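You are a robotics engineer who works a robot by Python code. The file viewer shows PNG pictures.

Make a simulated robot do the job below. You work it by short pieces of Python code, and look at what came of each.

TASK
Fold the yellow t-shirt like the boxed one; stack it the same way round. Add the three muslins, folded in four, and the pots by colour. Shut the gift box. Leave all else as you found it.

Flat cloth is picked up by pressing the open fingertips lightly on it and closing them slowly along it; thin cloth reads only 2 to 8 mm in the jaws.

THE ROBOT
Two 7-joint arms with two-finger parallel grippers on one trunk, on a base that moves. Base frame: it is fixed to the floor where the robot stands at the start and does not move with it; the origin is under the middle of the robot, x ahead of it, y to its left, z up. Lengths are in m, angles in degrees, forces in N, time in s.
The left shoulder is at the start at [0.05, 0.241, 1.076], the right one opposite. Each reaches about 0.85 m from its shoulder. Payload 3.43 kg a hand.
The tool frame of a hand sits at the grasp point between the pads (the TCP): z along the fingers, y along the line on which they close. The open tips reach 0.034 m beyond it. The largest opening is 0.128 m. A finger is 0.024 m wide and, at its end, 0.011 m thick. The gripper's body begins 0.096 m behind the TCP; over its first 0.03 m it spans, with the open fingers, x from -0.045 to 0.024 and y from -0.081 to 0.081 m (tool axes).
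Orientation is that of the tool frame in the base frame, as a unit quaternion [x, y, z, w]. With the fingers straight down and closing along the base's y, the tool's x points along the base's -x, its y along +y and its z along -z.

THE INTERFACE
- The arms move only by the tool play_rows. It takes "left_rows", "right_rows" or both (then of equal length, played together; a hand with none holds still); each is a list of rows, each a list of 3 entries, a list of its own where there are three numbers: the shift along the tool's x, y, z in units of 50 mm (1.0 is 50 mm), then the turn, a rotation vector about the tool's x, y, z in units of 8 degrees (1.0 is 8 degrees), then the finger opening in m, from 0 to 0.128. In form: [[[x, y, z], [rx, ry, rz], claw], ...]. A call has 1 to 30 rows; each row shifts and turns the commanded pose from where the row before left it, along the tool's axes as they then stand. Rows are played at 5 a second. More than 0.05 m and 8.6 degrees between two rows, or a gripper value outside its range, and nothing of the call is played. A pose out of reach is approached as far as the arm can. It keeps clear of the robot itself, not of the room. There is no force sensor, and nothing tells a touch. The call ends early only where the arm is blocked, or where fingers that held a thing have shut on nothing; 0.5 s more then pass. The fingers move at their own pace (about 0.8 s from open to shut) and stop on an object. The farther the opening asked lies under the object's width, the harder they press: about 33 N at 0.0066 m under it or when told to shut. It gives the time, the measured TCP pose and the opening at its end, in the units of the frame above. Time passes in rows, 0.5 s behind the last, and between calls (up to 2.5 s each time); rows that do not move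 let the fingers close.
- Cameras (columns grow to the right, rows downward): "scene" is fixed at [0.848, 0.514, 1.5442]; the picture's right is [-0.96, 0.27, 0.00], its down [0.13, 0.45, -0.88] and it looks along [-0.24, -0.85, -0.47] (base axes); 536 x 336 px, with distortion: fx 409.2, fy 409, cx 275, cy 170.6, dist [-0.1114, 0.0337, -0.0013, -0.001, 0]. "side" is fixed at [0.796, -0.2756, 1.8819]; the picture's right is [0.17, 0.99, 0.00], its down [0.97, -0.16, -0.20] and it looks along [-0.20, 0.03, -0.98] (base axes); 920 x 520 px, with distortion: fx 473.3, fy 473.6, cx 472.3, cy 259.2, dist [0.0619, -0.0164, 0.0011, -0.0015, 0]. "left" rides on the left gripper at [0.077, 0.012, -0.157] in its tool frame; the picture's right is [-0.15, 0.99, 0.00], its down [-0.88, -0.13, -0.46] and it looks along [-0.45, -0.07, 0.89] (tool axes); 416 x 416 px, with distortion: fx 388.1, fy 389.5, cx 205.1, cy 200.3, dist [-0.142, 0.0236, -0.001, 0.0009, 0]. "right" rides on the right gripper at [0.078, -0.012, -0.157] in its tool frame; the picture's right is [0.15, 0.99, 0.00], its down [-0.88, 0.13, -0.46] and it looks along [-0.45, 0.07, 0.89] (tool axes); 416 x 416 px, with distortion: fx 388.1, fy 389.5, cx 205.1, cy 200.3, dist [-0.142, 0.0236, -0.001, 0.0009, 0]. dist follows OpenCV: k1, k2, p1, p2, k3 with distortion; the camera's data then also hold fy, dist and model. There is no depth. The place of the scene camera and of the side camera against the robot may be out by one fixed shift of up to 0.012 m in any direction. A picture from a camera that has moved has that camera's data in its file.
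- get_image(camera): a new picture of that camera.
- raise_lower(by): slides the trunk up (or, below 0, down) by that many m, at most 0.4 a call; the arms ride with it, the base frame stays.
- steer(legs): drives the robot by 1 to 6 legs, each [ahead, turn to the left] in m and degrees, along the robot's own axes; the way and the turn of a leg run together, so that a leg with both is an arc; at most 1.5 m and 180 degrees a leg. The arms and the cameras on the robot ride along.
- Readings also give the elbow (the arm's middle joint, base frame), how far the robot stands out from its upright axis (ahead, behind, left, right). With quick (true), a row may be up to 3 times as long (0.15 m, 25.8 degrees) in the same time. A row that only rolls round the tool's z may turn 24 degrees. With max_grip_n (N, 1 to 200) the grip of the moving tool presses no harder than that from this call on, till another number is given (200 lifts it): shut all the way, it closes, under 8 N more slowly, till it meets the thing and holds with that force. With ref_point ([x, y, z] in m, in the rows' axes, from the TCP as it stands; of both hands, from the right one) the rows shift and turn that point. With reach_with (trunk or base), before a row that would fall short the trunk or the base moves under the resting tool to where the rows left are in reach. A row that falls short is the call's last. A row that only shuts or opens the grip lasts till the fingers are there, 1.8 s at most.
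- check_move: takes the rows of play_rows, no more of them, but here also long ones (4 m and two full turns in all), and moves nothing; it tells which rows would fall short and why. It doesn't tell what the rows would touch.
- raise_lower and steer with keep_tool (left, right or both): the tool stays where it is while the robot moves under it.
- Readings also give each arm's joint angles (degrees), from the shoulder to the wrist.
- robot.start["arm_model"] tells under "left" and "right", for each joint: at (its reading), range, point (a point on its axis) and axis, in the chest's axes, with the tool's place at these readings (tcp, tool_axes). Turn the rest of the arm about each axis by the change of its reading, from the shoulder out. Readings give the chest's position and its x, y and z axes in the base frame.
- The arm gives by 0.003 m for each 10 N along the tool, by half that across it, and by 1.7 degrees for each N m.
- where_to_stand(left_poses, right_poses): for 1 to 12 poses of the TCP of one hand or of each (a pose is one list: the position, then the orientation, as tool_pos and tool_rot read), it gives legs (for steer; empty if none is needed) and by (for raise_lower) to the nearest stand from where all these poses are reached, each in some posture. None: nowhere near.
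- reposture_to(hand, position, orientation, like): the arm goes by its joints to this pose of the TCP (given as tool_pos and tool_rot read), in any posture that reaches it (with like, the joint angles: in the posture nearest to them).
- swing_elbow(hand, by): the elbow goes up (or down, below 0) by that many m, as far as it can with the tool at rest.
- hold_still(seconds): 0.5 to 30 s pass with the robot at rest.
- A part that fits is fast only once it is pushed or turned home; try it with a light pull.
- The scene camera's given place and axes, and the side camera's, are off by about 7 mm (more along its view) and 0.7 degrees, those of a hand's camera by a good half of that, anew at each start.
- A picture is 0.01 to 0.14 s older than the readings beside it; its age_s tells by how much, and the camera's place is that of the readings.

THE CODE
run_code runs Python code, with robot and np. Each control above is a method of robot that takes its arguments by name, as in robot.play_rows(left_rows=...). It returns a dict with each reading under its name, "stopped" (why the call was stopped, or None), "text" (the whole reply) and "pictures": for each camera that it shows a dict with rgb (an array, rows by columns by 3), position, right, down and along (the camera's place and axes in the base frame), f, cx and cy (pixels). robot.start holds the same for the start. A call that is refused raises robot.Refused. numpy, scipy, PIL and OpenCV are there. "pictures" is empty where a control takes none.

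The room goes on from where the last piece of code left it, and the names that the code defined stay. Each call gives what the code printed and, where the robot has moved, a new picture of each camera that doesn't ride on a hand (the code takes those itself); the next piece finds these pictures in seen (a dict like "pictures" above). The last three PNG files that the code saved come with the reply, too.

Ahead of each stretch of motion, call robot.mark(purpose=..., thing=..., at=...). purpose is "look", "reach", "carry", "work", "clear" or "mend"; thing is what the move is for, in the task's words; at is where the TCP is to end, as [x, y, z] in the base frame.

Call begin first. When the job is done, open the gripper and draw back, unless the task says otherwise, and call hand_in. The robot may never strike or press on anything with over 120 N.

Request:
begin()

```text
The code runs in /workdir/runs/start0.
time_s: 0.0
left_tool_pos: [0.4399, 0.0264, 1.1372]
left_tool_rot: [-0.001, 1.0, 0.0, 0.0]
left_gripper_width: 0.1281
left_joint angles: [141.9, 5.1, -115.7, 65.3, -36.4, 98.1, -128.1]
left_elbow: [0.248, 0.251, 1.315]
right_tool_pos: [0.3531, -0.2647, 1.2378]
right_tool_rot: [0.001, 1.0, 0.0, 0.001]
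right_gripper_width: 0.1281
right_joint angles: [-13.1, 146.6, 48.5, 77.6, 144.6, -114.7, 32.9]
right_elbow: [0.123, -0.399, 1.333]
trunk travel left (down, up): [-0.247, 0.154]
robot x, y, heading: [0.0001, -0.0011, 0.0]
stands out: [0.49, 0.28, 0.32, 0.47]
chest position: [0.0, -0.0, 1.0761]
chest axes: [[1.0, 0.0, 0.0], [0.0, 1.0, 0.0], [0.0, 0.0, 1.0]]
at 0 s; pictures: scene, side
```

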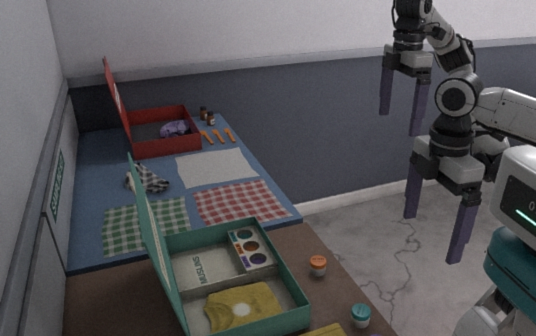

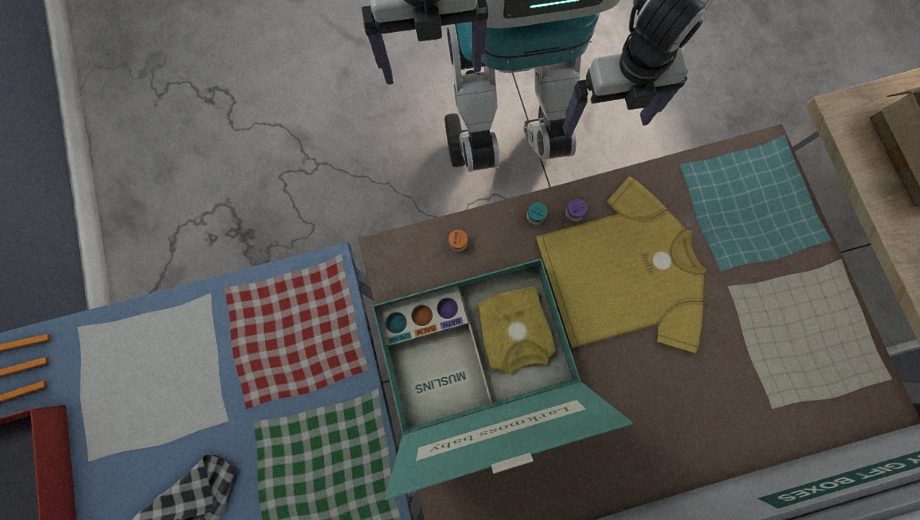

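```python
import cv2, json
from PIL import Image
print(robot.start.keys())
print({k:(v if k not in('pictures',) else None) for k,v in robot.start.items()})
P=robot.start['pictures']
for k,v in P.items():
    print(k,{a:b for a,b in v.items() if a!='rgb'})
def save(rgb,name,s=1,crop=None):
    im=np.asarray(rgb)
    if crop: im=im[crop[1]:crop[3],crop[0]:crop[2]]
    im=cv2.resize(im,None,fx=s,fy=s,interpolation=cv2.INTER_CUBIC)
    Image.fromarray(im).save(name)
save(P['side']['rgb'],'side0.png',2)
save(P['scene']['rgb'],'scene0.png',3)
L=robot.get_image(camera='left');R=robot.get_image(camera='right')
print(L.keys())
save(np.hstack([L['pictures']['left']['rgb'],R['pictures']['right']['rgb']]),'hands0.png',2)
```

```text
dict_keys(['stopped', 'text', 'time_s', 'left_tool_pos', 'left_tool_rot', 'left_gripper_width', 'left_joint angles', 'left_elbow', 'right_tool_pos', 'right_tool_rot', 'right_gripper_width', 'right_joint angles', 'right_elbow', 'trunk travel left (down, up)', 'robot x, y, heading', 'stands out', 'chest position', 'chest axes', 'pictures', 'arm_model'])
{'stopped': None, 'text': 'time_s: 0.0\nleft_tool_pos: [0.4399, 0.0264, 1.1372]\nleft_tool_rot: [-0.001, 1.0, 0.0, 0.0]\nleft_gripper_width: 0.1281\nleft_joint angles: [141.9, 5.1, -115.7, 65.3, -36.4, 98.1, -128.1]\nleft_elbow: [0.248, 0.251, 1.315]\nright_tool_pos: [0.3531, -0.2647, 1.2378]\nright_tool_rot: [0.001, 1.0, 0.0, 0.001]\nright_gripper_width: 0.1281\nright_joint angles: [-13.1, 146.6, 48.5, 77.6, 144.6, -114.7, 32.9]\nright_elbow: [0.123, -0.399, 1.333]\ntrunk travel left (down, up): [-0.247, 0.154]\nrobot x, y, heading: [0.0001, -0.0011, 0.0]\nstands out: [0.49, 0.28, 0.32, 0.47]\nchest position: [0.0, -0.0, 1.0761]\nchest axes: [[1.0, 0.0, 0.0], [0.0, 1.0, 0.0], [0.0, 0.0, 1.0]]', 'time_s':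 0.0, 'left_tool_pos': [0.4399, 0.0264, 1.1372], 'left_tool_rot': [-0.001, 1.0, 0.0, 0.0], 'left_gripper_width': 0.1281, 'left_joint angles': [141.9, 5.1, -115.7, 65.3, -36.4, 98.1, -128.1], 'left_elbow': [0.248, 0.251, 1.315], 'right_tool_pos': [0.3531, -0.2647, 1.2378], 'right_tool_rot': [0.001, 1.0, 0.0, 0.001], 'right_gripper_width': 0.1281, 'right_joint angles': [-13.1, 146.6, 48.5, 77.6, 144.6, -114.7, 32.9], 'right_elbow': [0.123, -0.399, 1.333], 'trunk travel left (down, up)': [-0.247, 0.154], 'robot x, y, heading': [0.0001, -0.0011, 0.0], 'stands out': [0.49, 0.28, 0.32, 0.47], 'chest position': [0.0, -0.0, 1.0761], 'chest axes': [[1.0, 0.0, 0.0], [0.0, 1.0, 0.0], [0.0, 0.0, 1.0]], 'pictures': None, 'arm_model': {'left': {'at': [141.87, 5.13, -115.69, 65.34, -36.35, 98.09, -128.09], 'range': [[-66.0, 170.0], [-23.0, 147.0], [-147.0, 147.0], [2.0, 144.0], [-164.0, 164.0], [-115.0, 115.0], [-172.0, 172.0]], 'point': [[0.05, 0.1767, 0.0], [0.05, 0.2411, 0.0], [0.1072, 0.2495, 0.0729], [0.2485, 0.2509, 0.2388], [0.3151, 0.1853, 0.2683], [0.4399, 0.0265, 0.2971], [0.4399, 0.0265, 0.2421]], 'axis': [[0.0, -1.0, 0.0], [-0.7866, 0.0, 0.6175], [-0.615, -0.0894, -0.7835], [0.6849, 0.4317, -0.5869], [-0.6117, 0.7784, -0.1413], [0.7863, 0.6179, -0.0002], [-0.0002, 0.0005, 1.0]], 'slides': [False, False, False, False, False, False, False], 'tcp': [0.4399, 0.0264, 0.0611], 'tool_axes': [[-1.0, -0.0012, -0.0002], [-0.0012, 1.0, -0.0005], [0.0002, -0.0005, -1.0]]}, 'right': {'at': [-13.1, 146.62, 48.47, 77.64, 144.65, -114.7, 32.92], 'range': [[-66.0, 170.0], [-23.0, 147.0], [-147.0, 147.0], [2.0, 144.0], [-164.0, 164.0], [-115.0, 115.0], [-172.0, 172.0]], 'point': [[0.05, -0.1768, 0.0], [0.05, -0.2412, 0.0], [0.0676, -0.2923, 0.0756], [0.1235, -0.3992, 0.2571], [0.1972, -0.3653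, 0.3122], [0.3528, -0.2648, 0.3977], [0.3528, -0.2647, 0.3427]], 'axis': [[0.0, -1.0, 0.0], [-0.974, 0.0, 0.2267], [0.1893, -0.5502, 0.8133], [-0.6464, 0.5536, 0.525], [0.7625, 0.4929, 0.4191], [0.5427, -0.8399, 0.0005], [0.0014, 0.0003, -1.0]], 'slides': [False, False, False, False, False, False, False], 'tcp': [0.3531, -0.2647, 0.1617], 'tool_axes': [[-1.0, 0.001, -0.0014], [0.001, 1.0, 0.0003], [0.0014, 0.0003, -1.0]]}}}
scene {'position': array([0.848 , 0.514 , 1.5442]), 'right': array([-0.9638,  0.2667,  0.    ]), 'down': array([ 0.1258,  0.4544, -0.8819]), 'along': array([-0.2352, -0.8499, -0.4715]), 'f': 409.2, 'cx': 275.0, 'cy': 170.6, 'fy': 409.0, 'dist': array([-0.1114,  0.0337, -0.0013, -0.001 ,  0.    ]), 'model': 'radial', 'age_s': 0.117}
right {'position': array([ 0.2754, -0.2761,  1.3939]), 'right': array([-0.146 ,  0.9893,  0.0012]), 'down': array([0.8801, 0.1294, 0.4568]), 'along': array([ 0.4517,  0.0678, -0.8896]), 'f': 388.1, 'cx': 205.1, 'cy': 200.3, 'fy': 389.5, 'dist': array([-0.142 ,  0.0236, -0.001 ,  0.0009,  0.    ]), 'model': 'radial', 'age_s': 0.104}
left {'position': array([0.362 , 0.0372, 1.2933]), 'right': array([ 0.1447,  0.9895, -0.    ]), 'down': array([ 0.881 , -0.1288,  0.4554]), 'along': array([ 0.4506, -0.0659, -0.8903]), 'f': 388.1, 'cx': 205.1, 'cy': 200.3, 'fy': 389.5, 'dist': array([-0.142 ,  0.0236, -0.001 ,  0.0009,  0.    ]), 'model': 'radial', 'age_s': 0.119}
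side {'position': array([ 0.796 , -0.2756,  1.8819]), 'right': array([0.1658, 0.9862, 0.    ]), 'down': array([ 0.9661, -0.1624, -0.2008]), 'along': array([-0.198 ,  0.0333, -0.9796]), 'f': 473.3, 'cx': 472.3, 'cy': 259.2, 'fy': 473.6, 'dist': array([ 0.0619, -0.0164,  0.0011, -0.0015,  0.    ]), 'model': 'radial', 'age_s': 0.11}
dict_keys(['stopped', 'text', 'taken', 'pictures'])
at 0 s; pictures: side0.png, scene0.png, hands0.png
```

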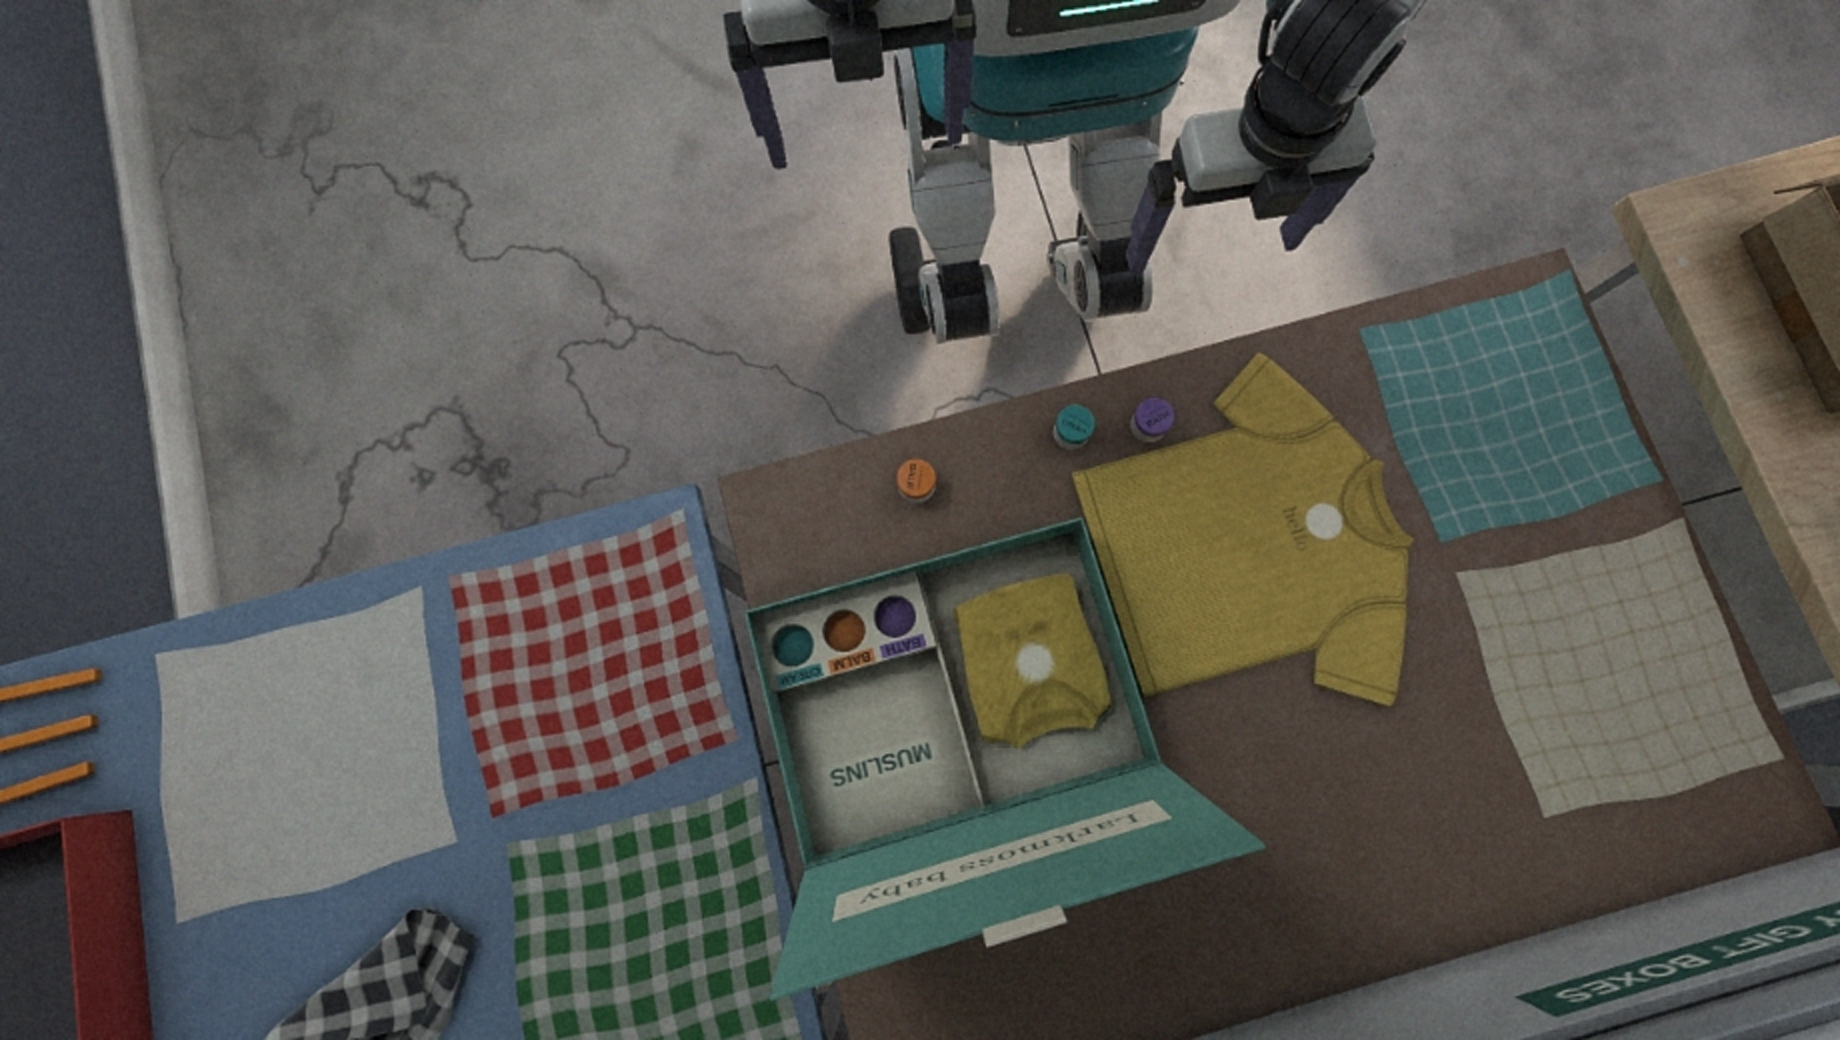

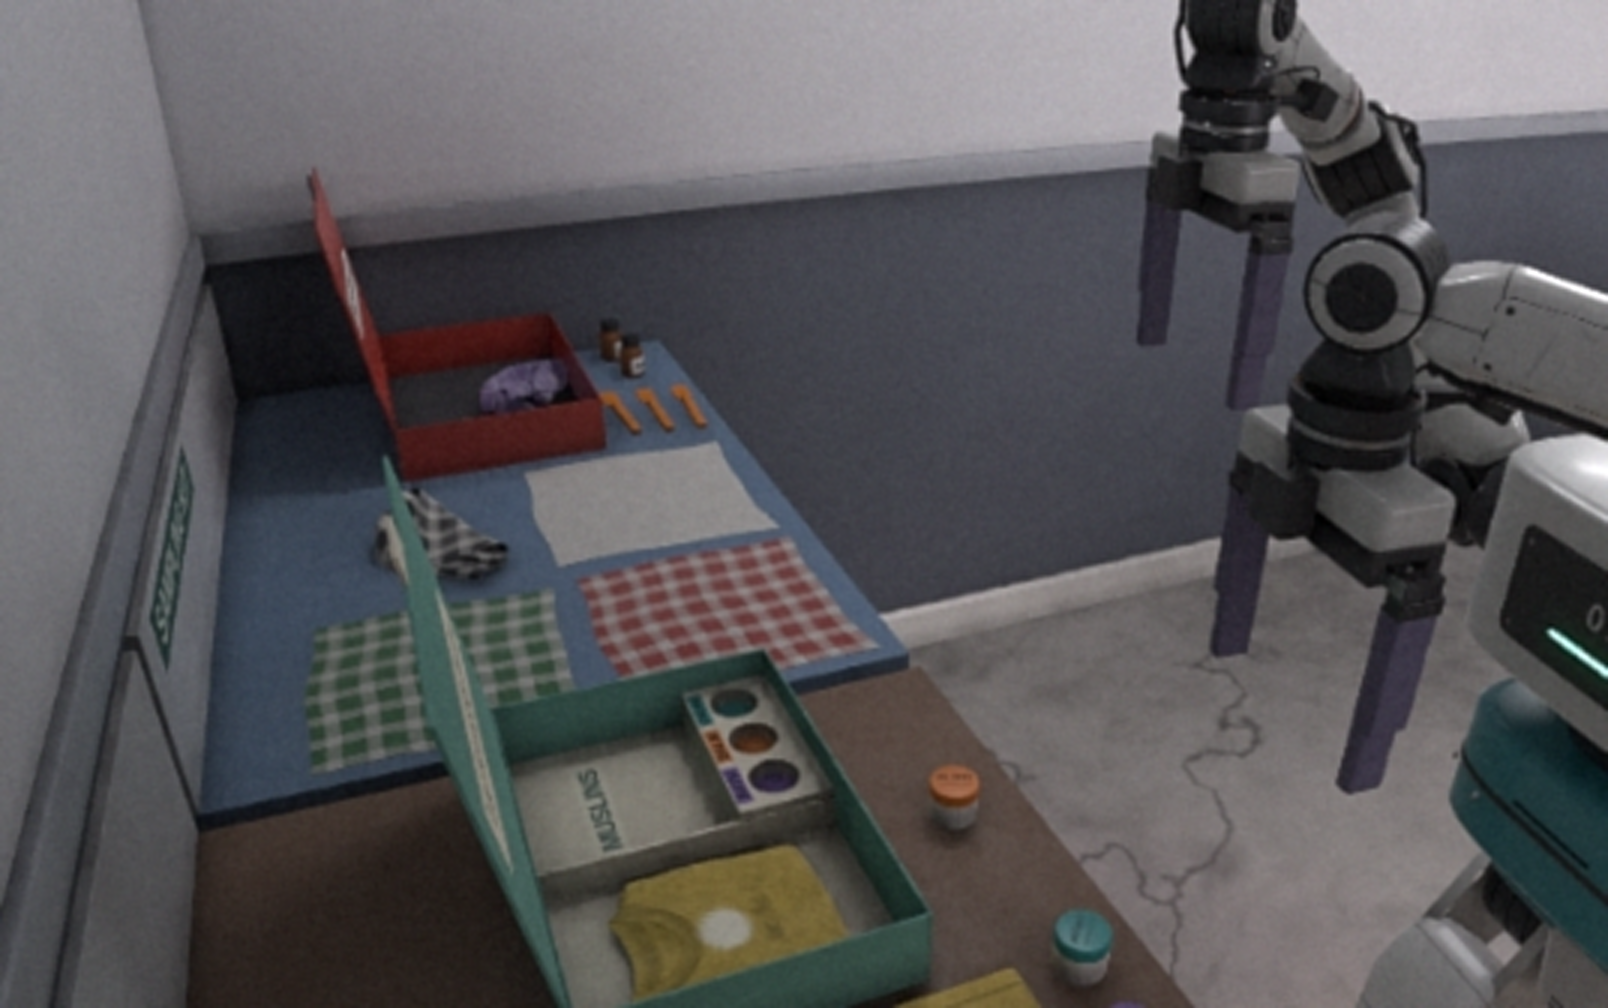

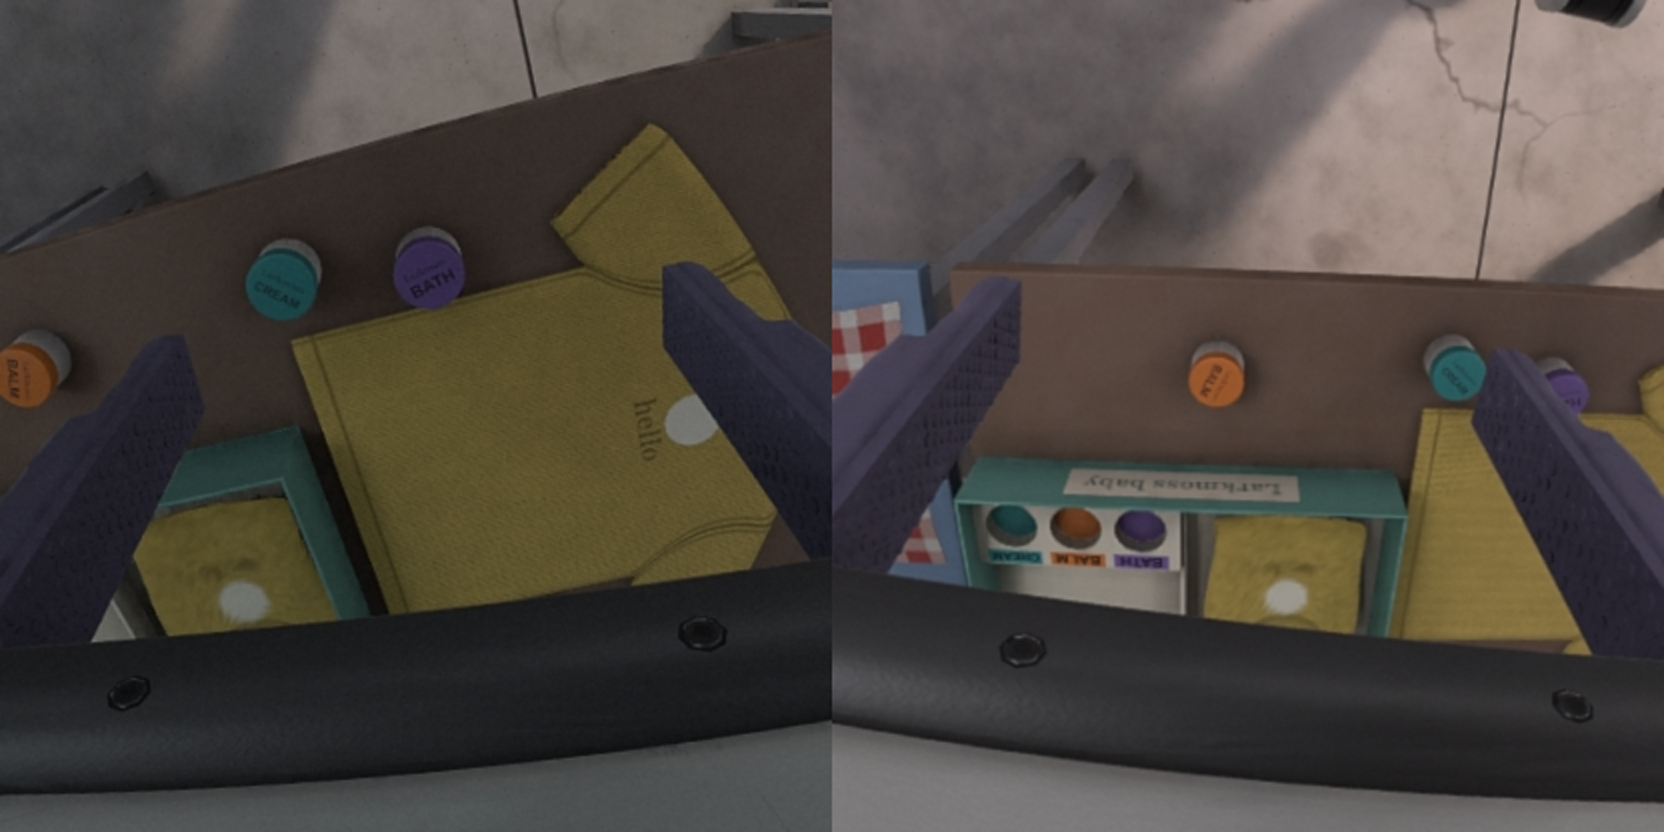

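```python
def avg(cam,n=8):
    ims=[robot.get_image(camera=cam)['pictures'][cam] for i in range(n)]
    d=dict(ims[0]); d['rgb']=np.mean([i['rgb'].astype(float) for i in ims],0)
    return d
def bright(im,g=1.5):
    return np.clip(np.asarray(im,float)*g,0,255).astype(np.uint8)
S0=avg('side',12);C0=avg('scene',12);L0=avg('left');R0=avg('right')
save(bright(S0['rgb']),'a.png',4,(560,80,920,520))
save(bright(S0['rgb']),'b.png',4,(0,220,420,520))
save(bright(C0['rgb']),'c.png',5,(20,40,330,336))
```

```text
at 0 s; pictures: a.png, b.png, c.png
```

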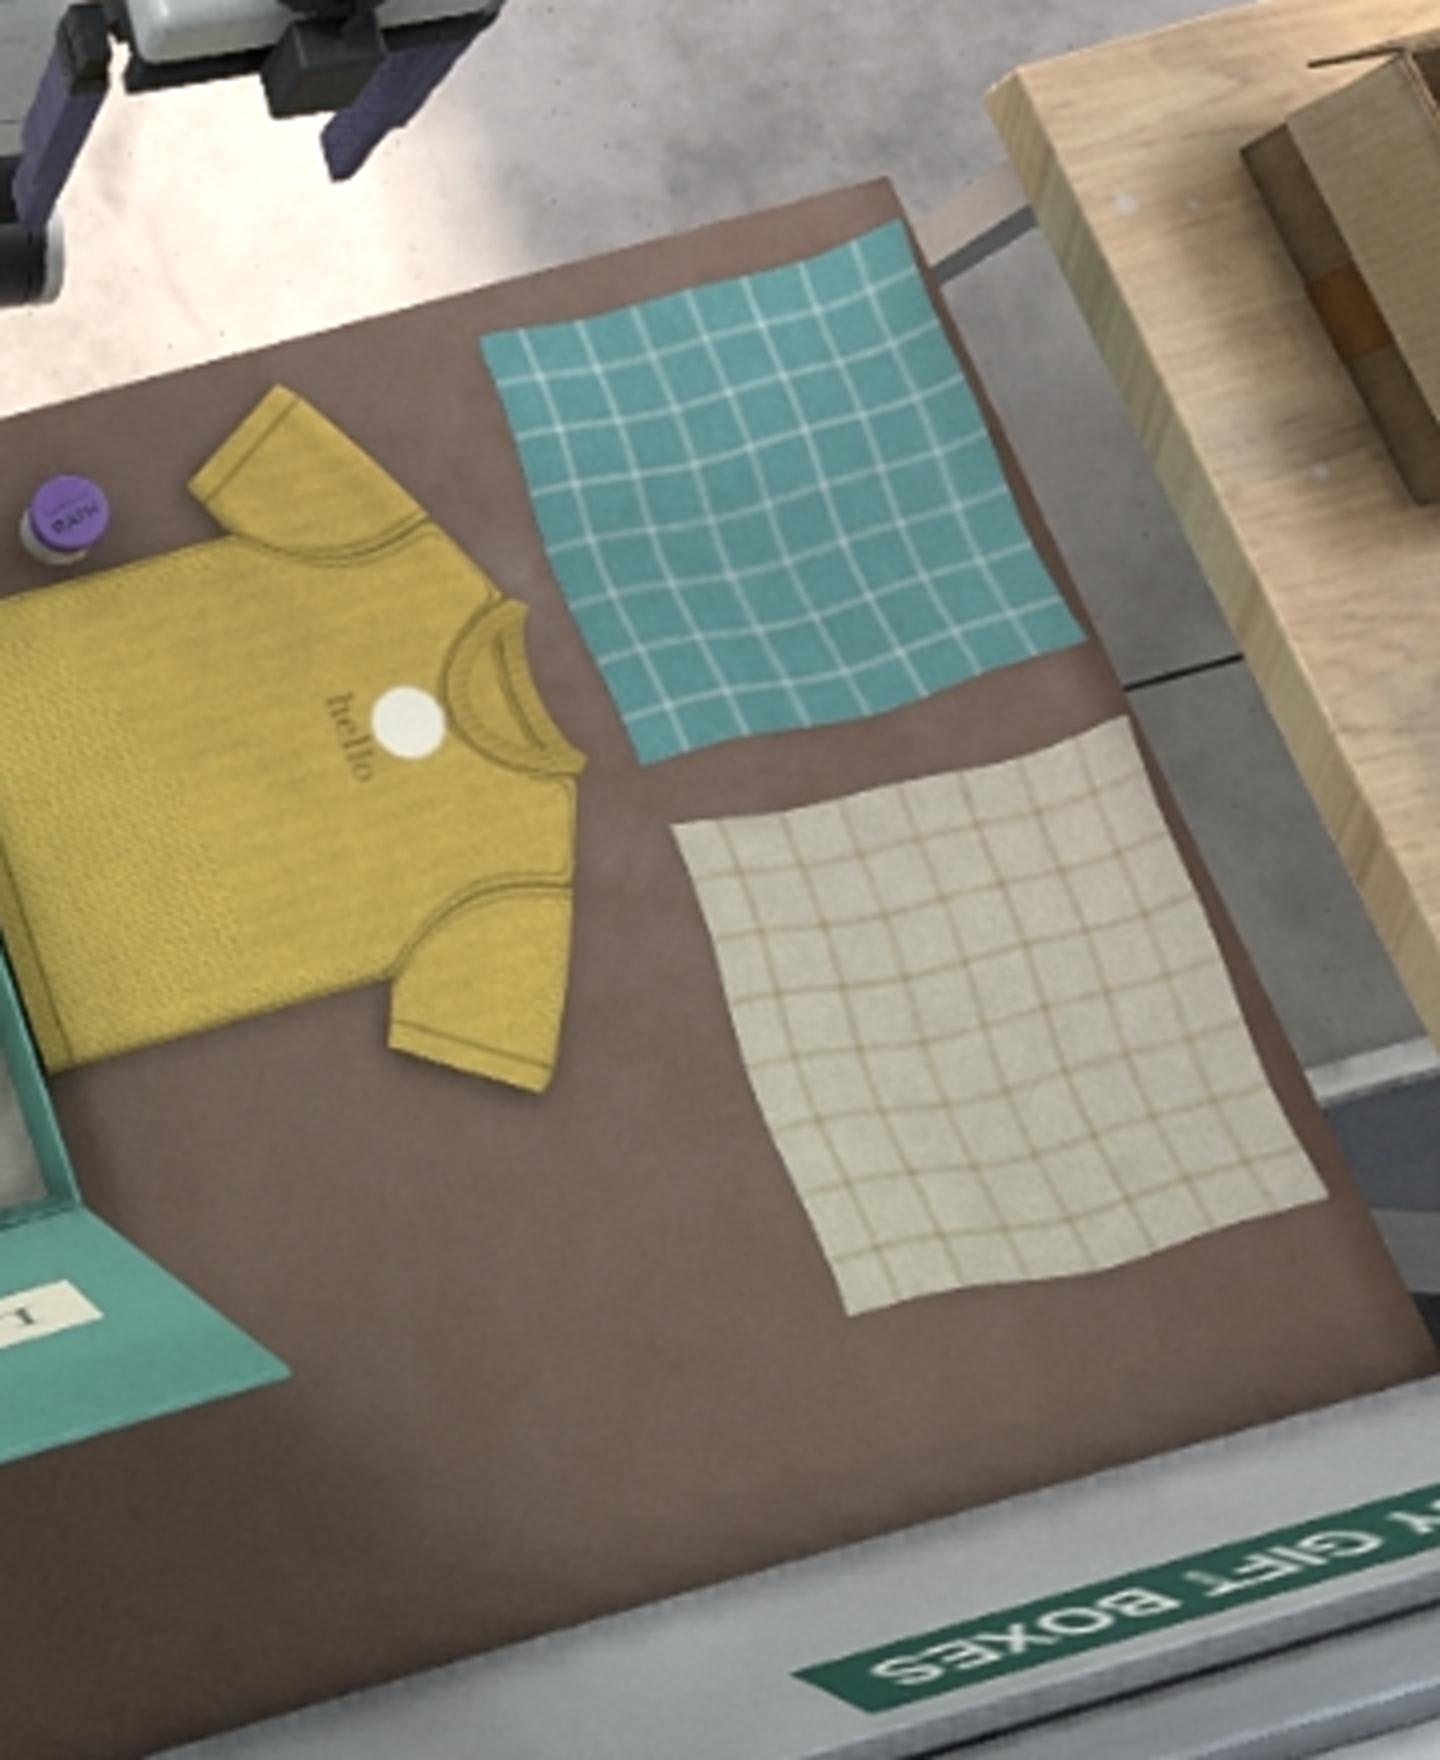

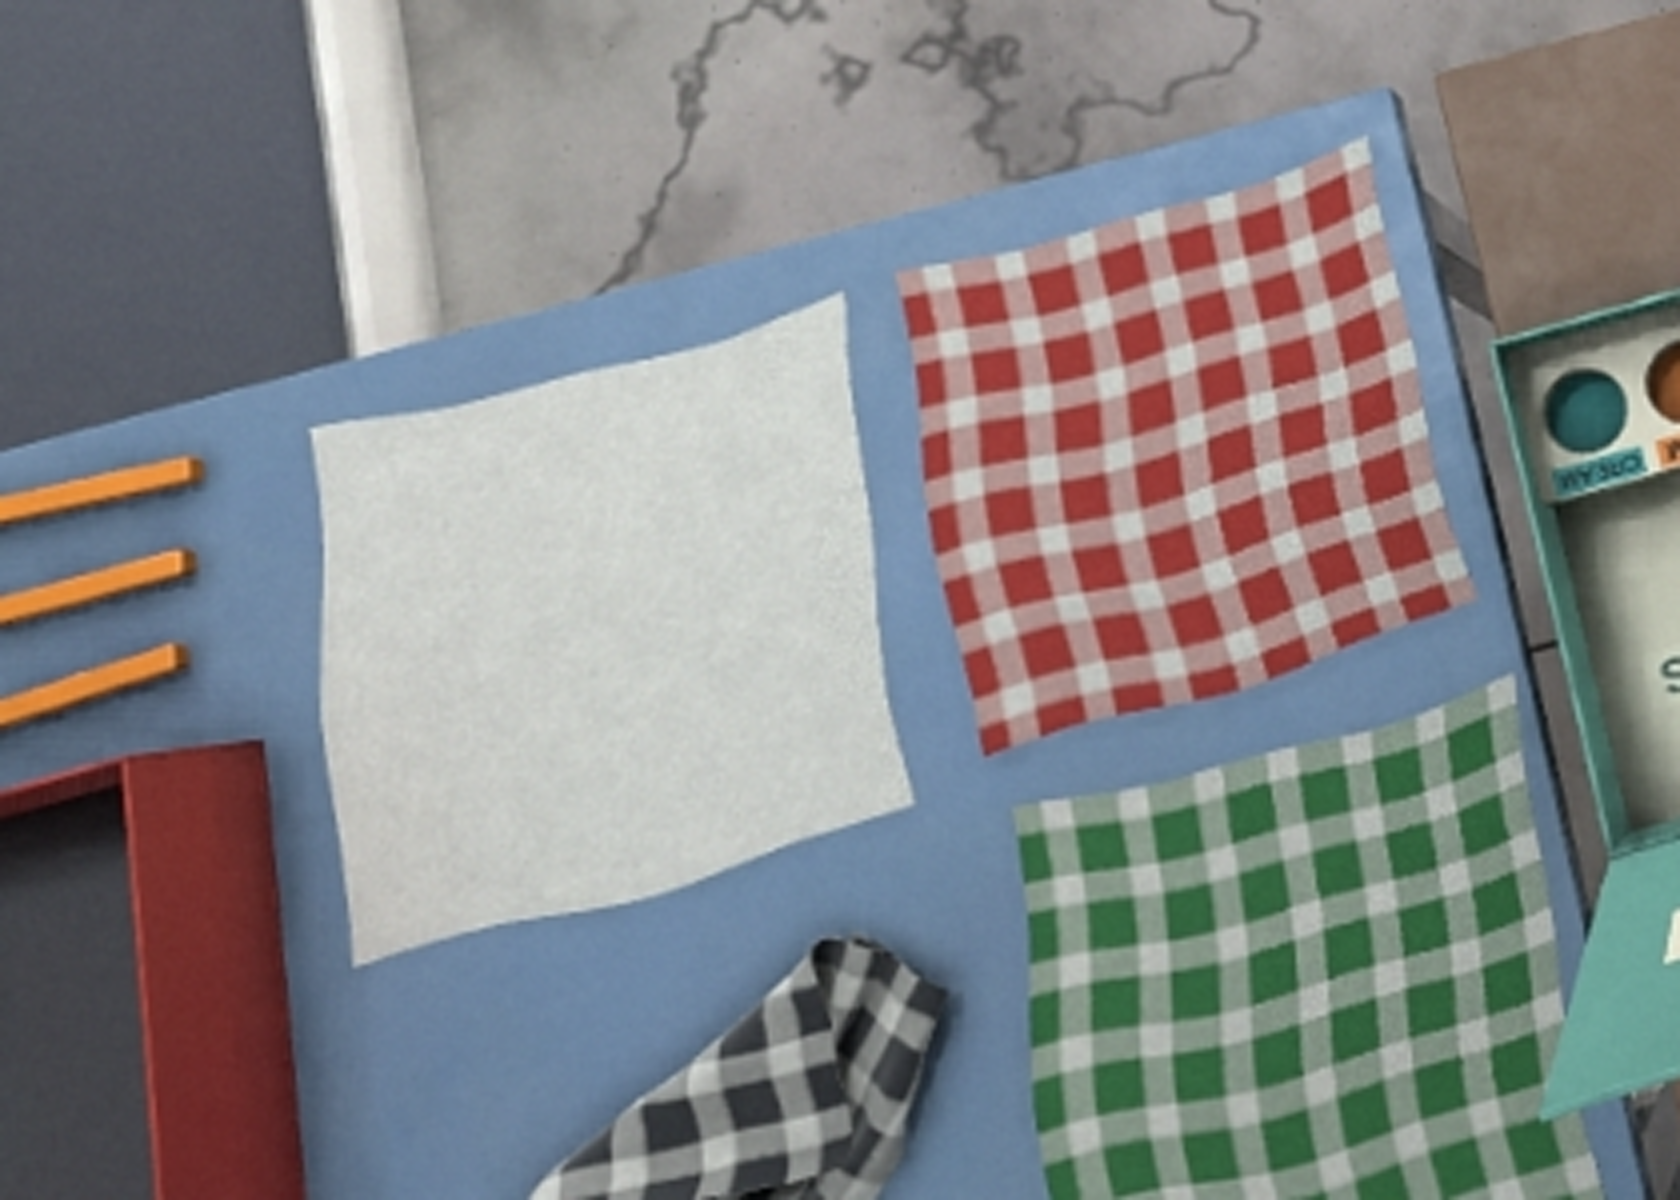

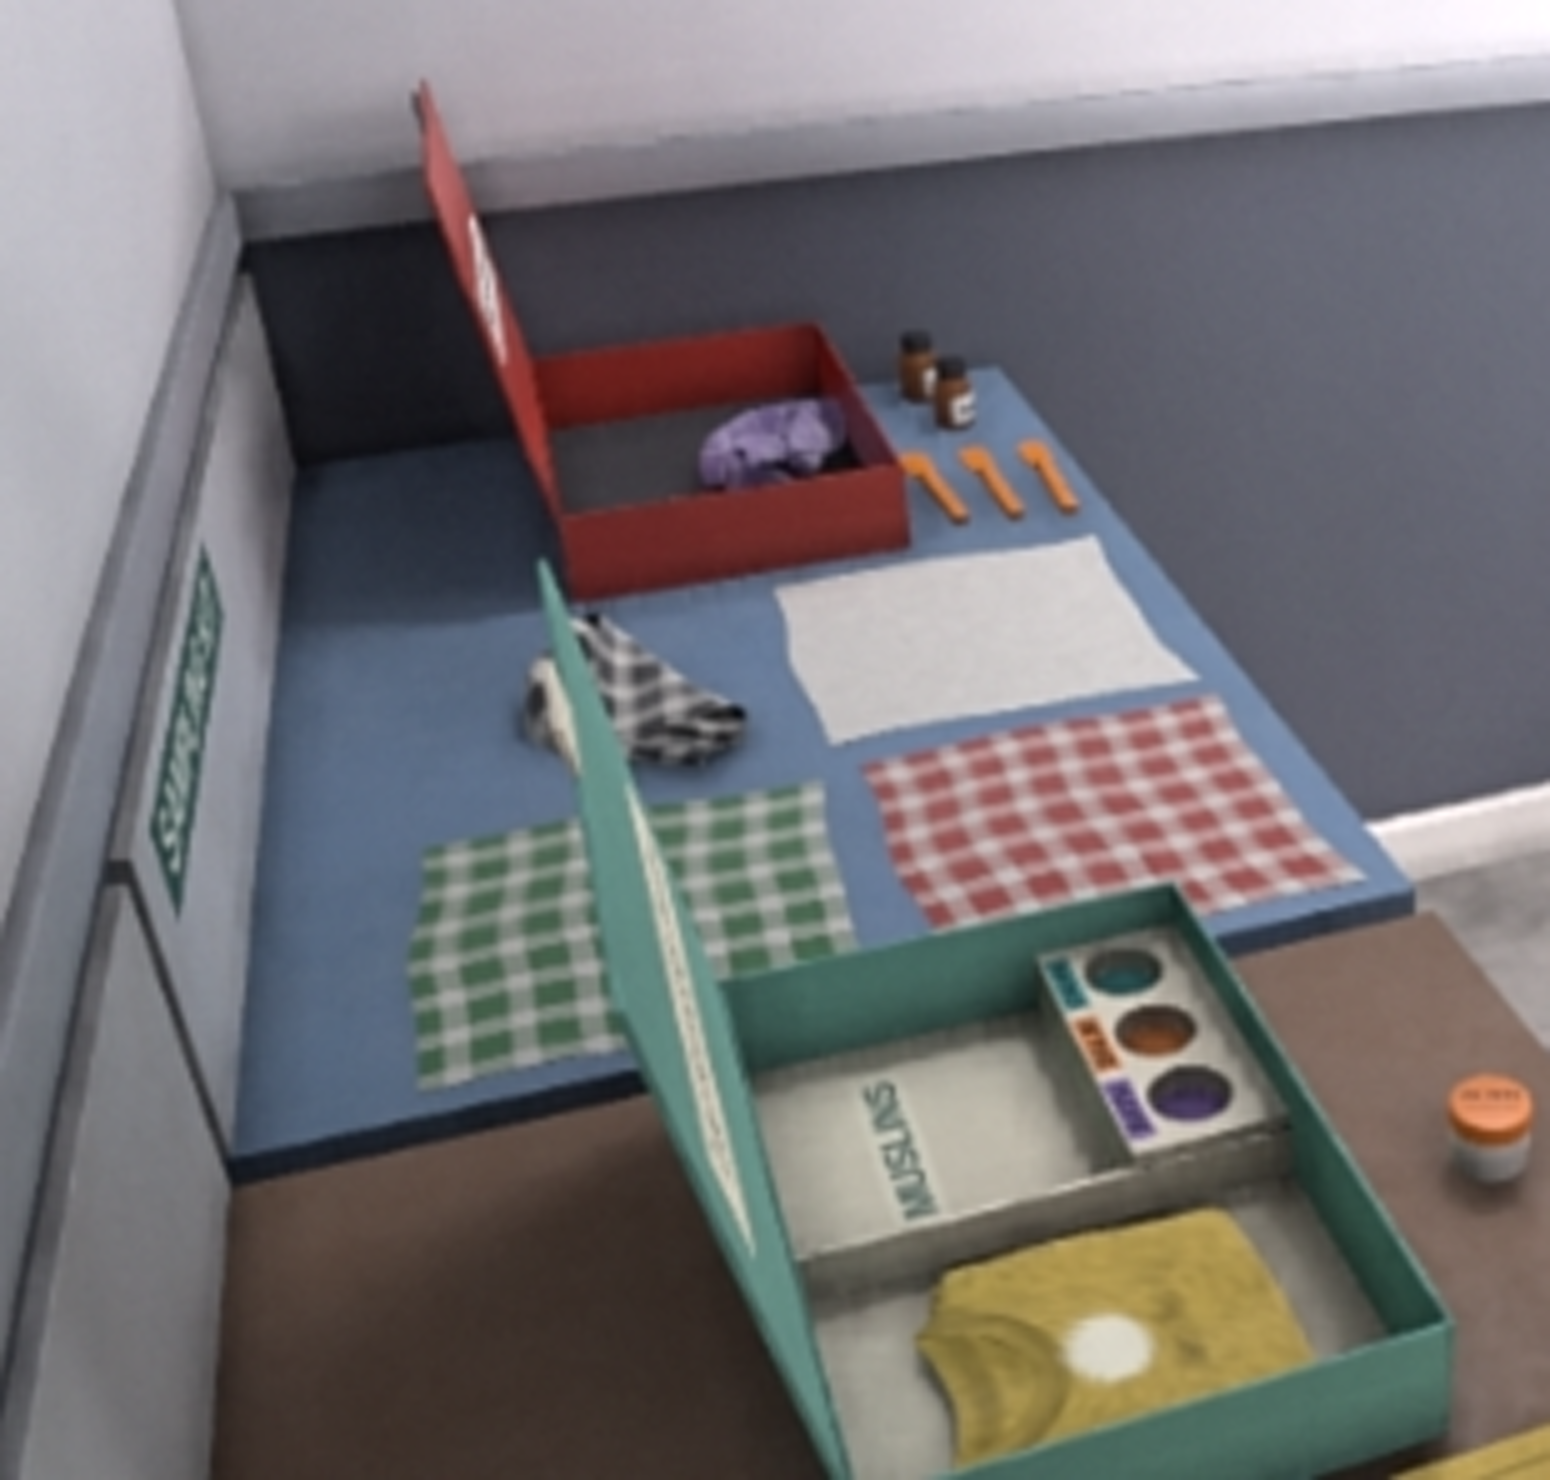

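```python
from scipy.spatial.transform import Rotation as Rot
from scipy.optimize import least_squares
def KD(c): return np.array([[c['f'],0,c['cx']],[0,c.get('fy',c['f']),c['cy']],[0,0,1.]]),np.array(c['dist'],float)
def RM(c):
    M=np.array([c['right'],c['down'],c['along']],float); U,_,Vt=np.linalg.svd(M); return U@Vt
def ray(c,uv):
    K,D=KD(c); uv=np.array(uv,float).reshape(-1,1,2)
    n=cv2.undistortPointsIter(uv,K,D,None,None,(3,50,1e-9)).reshape(-1,2)
    d=np.c_[n,np.ones(len(n))]@RM(c); return d/np.linalg.norm(d,axis=1,keepdims=True)
def onz(c,uv,z):
    d=ray(c,uv); p=np.array(c['position'],float); t=(z-p[2])/d[:,2]; r=p+d*t[:,None]
    return r[0] if np.ndim(uv)==1 else r
def proj(c,P):
    P=np.array(P,float); one=P.ndim==1; P=P.reshape(-1,3)
    q=(P-np.array(c['position']))@RM(c).T; x=q[:,0]/q[:,2]; y=q[:,1]/q[:,2]
    k1,k2,p1,p2,k3=c['dist']; r2=x*x+y*y; f=1+k1*r2+k2*r2*r2+k3*r2**3
    xd=x*f+2*p1*x*y+p2*(r2+2*x*x); yd=y*f+p1*(r2+2*y*y)+2*p2*x*y
    o=np.c_[c['f']*xd+c['cx'],c.get('fy',c['f'])*yd+c['cy']]
    o[(q[:,2]<=0)|(r2>2.0)]=-1e4
    return o[0] if one else o
def tri(obs):
    A=np.zeros((3,3));b=np.zeros(3)
    for c,uv in obs:
        d=ray(c,uv)[0];M=np.eye(3)-np.outer(d,d);A+=M;b+=M@np.array(c['position'])
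    p=np.linalg.solve(A,b)
    return p,[np.round(proj(c,p)-np.array(uv),1) for c,uv in obs]
np.set_printoptions(precision=4,suppress=True,linewidth=160)
# rough
print('table corner',tri([(S0,(360,238.5)),(C0,(306,222)),(R0,(60,133))]))
print('blue corner',tri([(S0,(348,242.5)),(C0,(303,218))]))
print('hem corner',tri([(S0,(536.5,236.5)),(C0,(339,323)),(L0,(146,170)),(R0,(295.5,204.5))]))
print('orange',tri([(S0,(458,238.5)),(C0,(318,260)),(L0,(12,188)),(R0,(192,190))]))
print('teal',tri([(S0,(537.5,211.5)),(C0,(361,310)),(L0,(141,143)),(R0,(312.5,187))]))
print('white corners',tri([(S0,(211,293.5)),(C0,(259,175.5))]),tri([(S0,(78,327)),(C0,(239,147))]),tri([(S0,(88,461)),(C0,(175,158))]),tri([(S0,(228,420.5)),(C0,(186,188.5))]))
save(bright(L0['rgb']),'a.png',3);save(bright(R0['rgb']),'b.png',3)
save(np.rot90(bright(C0['rgb'])[140:235,35:80],-1),'c.png',14)
```

```text
table corner (array([ 0.4826, -0.4821,  0.8   ]), [array([ 3.3, -1.4]), array([-3.5, -1.3]), array([-0.9, -4.9])])
blue corner (array([ 0.4753, -0.5222,  0.7797]), [array([ 0. , -3.6]), array([-2.6,  0.6])])
hem corner (array([ 0.5483, -0.0742,  0.8082]), [array([ 3.2, -1.4]), array([-6.3, -1.9]), array([-2.3, -1.1]), array([ 2.8, -4.9])])
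orange (array([ 0.5323, -0.2552,  0.8415]), [array([ 3.9, -1. ]), array([-5., -1.]), array([-4.9, -1.4]), array([ 2. , -4.8])])
teal (array([ 0.4993, -0.0664,  0.8416]), [array([ 3.4, -1.1]), array([-5.7, -1.3]), array([-3.5, -1.4]), array([ 2.8, -4.6])])
white corners (array([ 0.5445, -0.8439,  0.778 ]), [array([ 0.1, -3.4]), array([-2. ,  0.4])]) (array([ 0.5685, -1.1343,  0.7733]), [array([ 0.3, -4.1]), array([-2. ,  0.3])]) (array([ 0.8555, -1.1152,  0.767 ]), [array([ 0.8, -5.8]), array([-2.7,  0. ])]) (array([ 0.8287, -0.8211,  0.778 ]), [array([ 0.2, -4.5]), array([-2.5,  0.1])])
at 0 s; pictures: a.png, b.png, c.png
```

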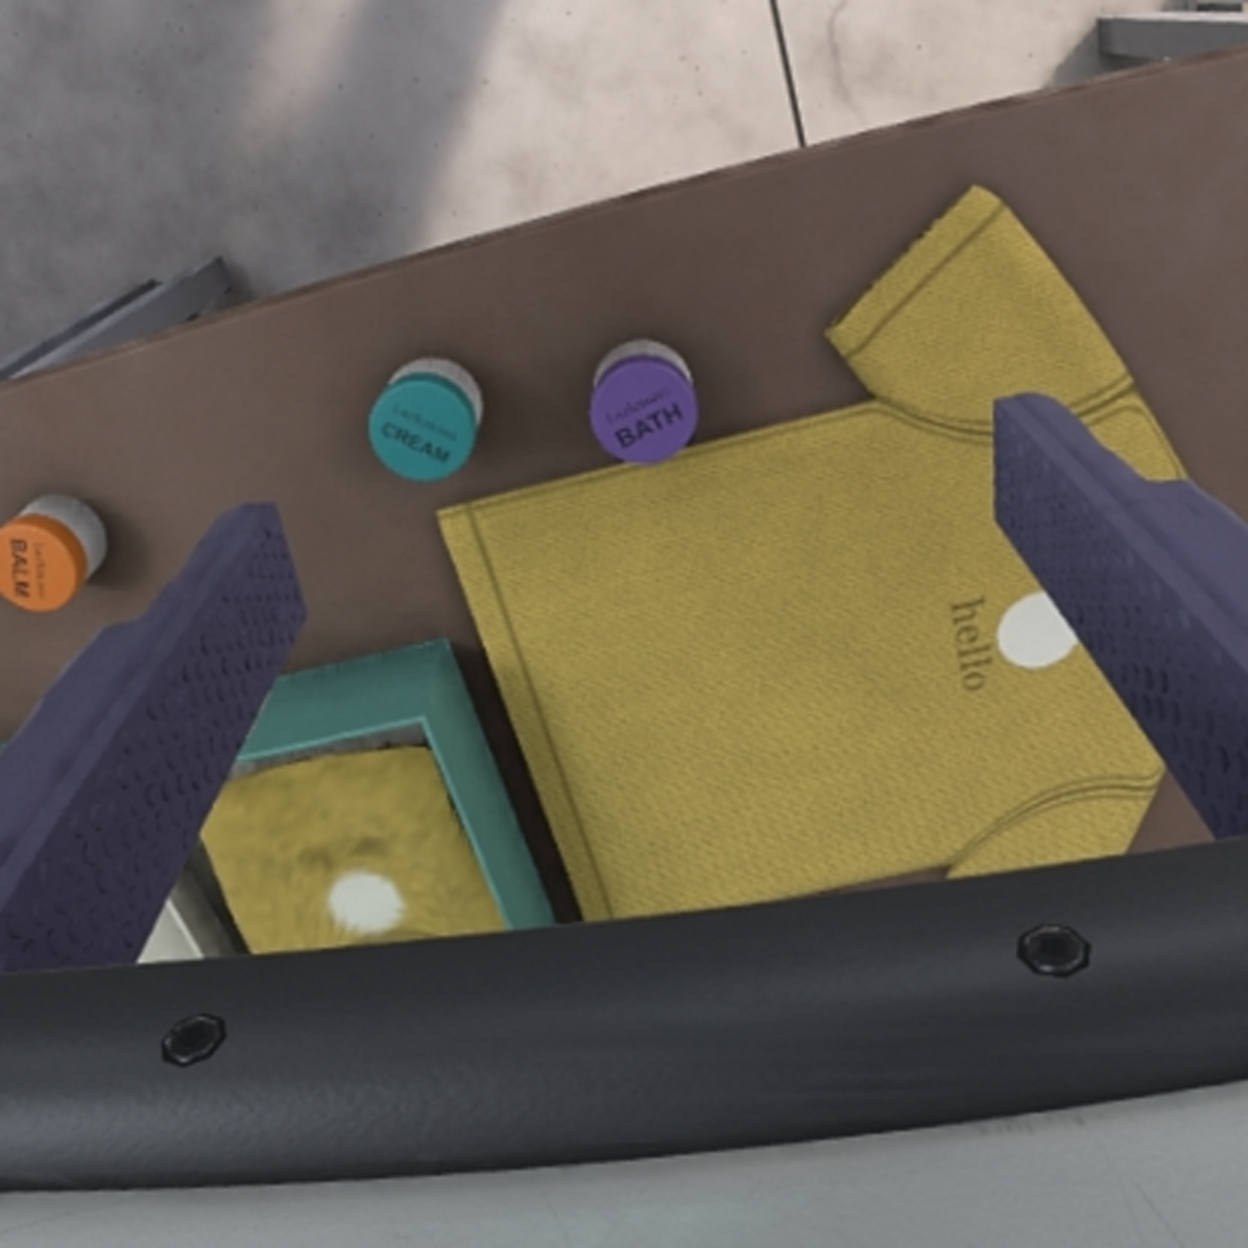

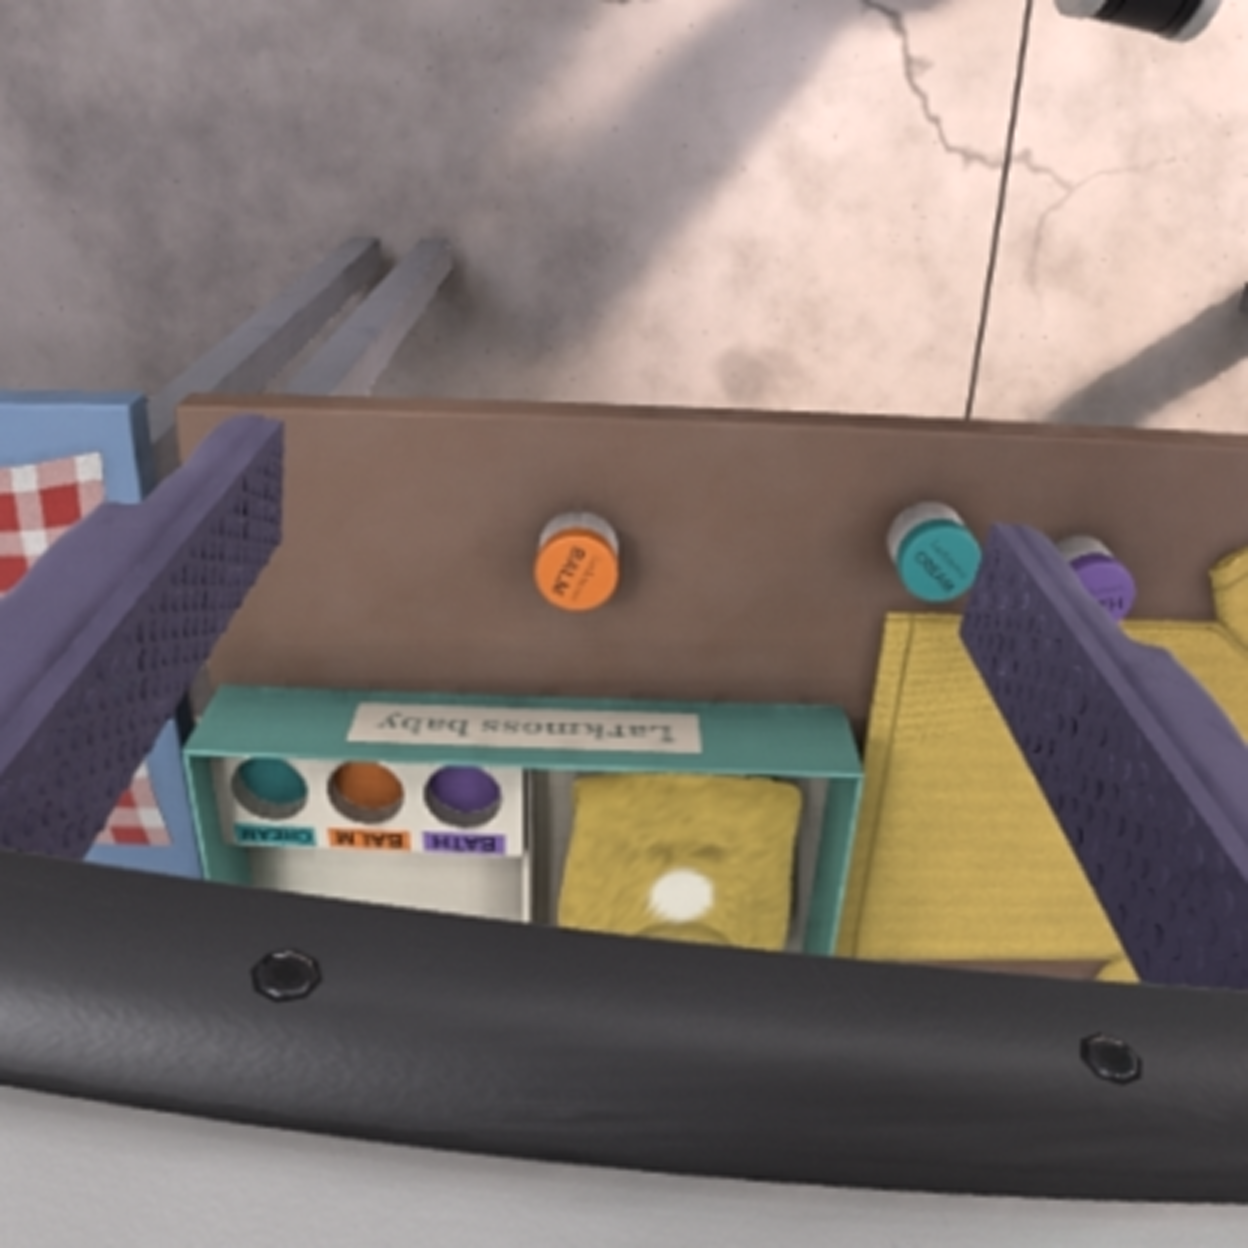

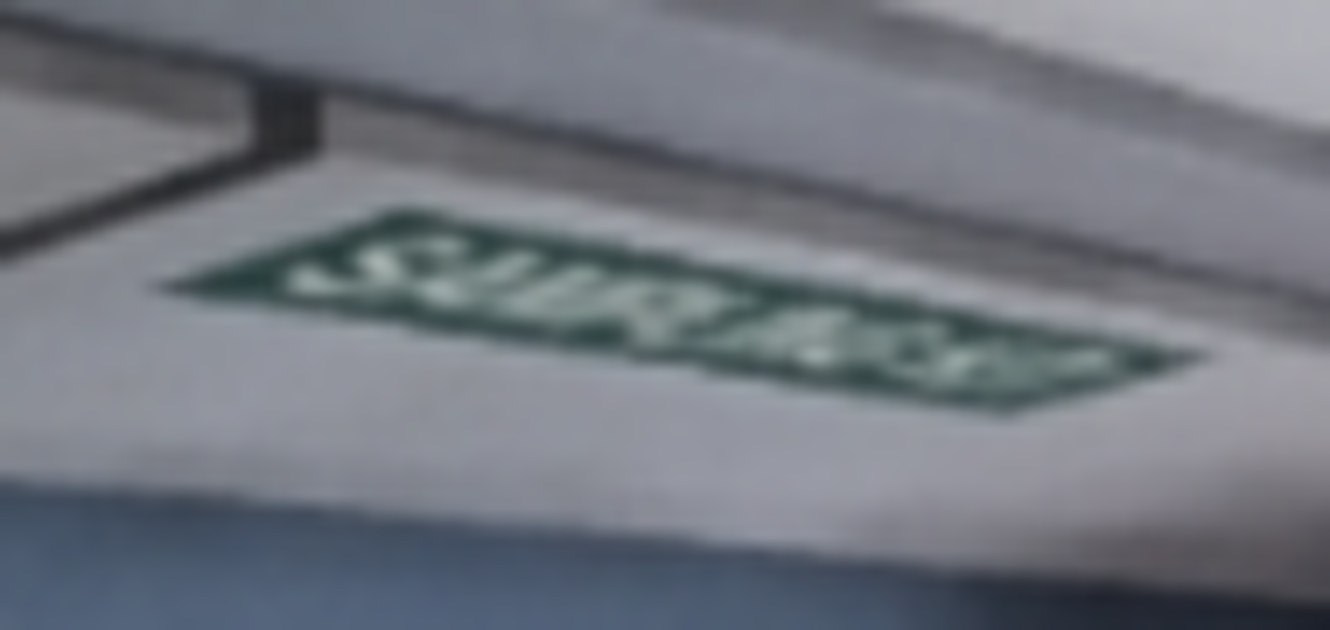

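```python
im=cv2.resize(np.rot90(bright(C0['rgb'])[140:235,35:80],-1),None,fx=14,fy=14,interpolation=cv2.INTER_CUBIC)
src=np.float32([[400,205],[1215,352],[1008,420],[148,286]]);dst=np.float32([[50,50],[1250,50],[1250,250],[50,250]])
Image.fromarray(cv2.warpPerspective(im,cv2.getPerspectiveTransform(src,dst),(1300,300))).save('a.png')
def ortho(c,z,xr,yr,res=0.001,grid=0.05,g=1.5):
    # robot's view: up = +x, left = +y
    xs=np.arange(xr[1],xr[0],-res);ys=np.arange(yr[1],yr[0],-res)
    Y,X=np.meshgrid(ys,xs)
    uv=proj(c,np.c_[X.ravel(),Y.ravel(),np.full(X.size,z)]).astype(np.float32)
    im=cv2.remap(bright(c['rgb'],g),uv[:,0].reshape(X.shape),uv[:,1].reshape(X.shape),cv2.INTER_CUBIC)
    if grid:
        ov=im.copy()
        for x in np.arange(np.ceil(xr[0]/grid)*grid,xr[1],grid):
            r=int(round((xr[1]-x)/res));cv2.line(ov,(0,r),(im.shape[1],r),(255,255,255),1)
        for y in np.arange(np.ceil(yr[0]/grid)*grid,yr[1],grid):
            r=int(round((yr[1]-y)/res));cv2.line(ov,(r,0),(r,im.shape[0]),(255,255,255),1)
        im=cv2.addWeighted(im,0.75,ov,0.25,0)
        for x in np.arange(np.ceil(xr[0]/grid)*grid,xr[1],grid):
            r=int(round((xr[1]-x)/res));cv2.putText(im,'%.2f'%x,(2,r-2),0,0.4,(255,255,0),1)
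        for y in np.arange(np.ceil(yr[0]/grid)*grid,yr[1],grid):
            r=int(round((yr[1]-y)/res));cv2.putText(im,'%.2f'%y,(r+1,10),0,0.35,(0,255,255),1)
    return im
Image.fromarray(ortho(S0,0.80,(0.3,1.25),(-1.3,0.7),0.0011)).save('b.png')
```

```text
at 0 s; pictures: a.png, b.png
```

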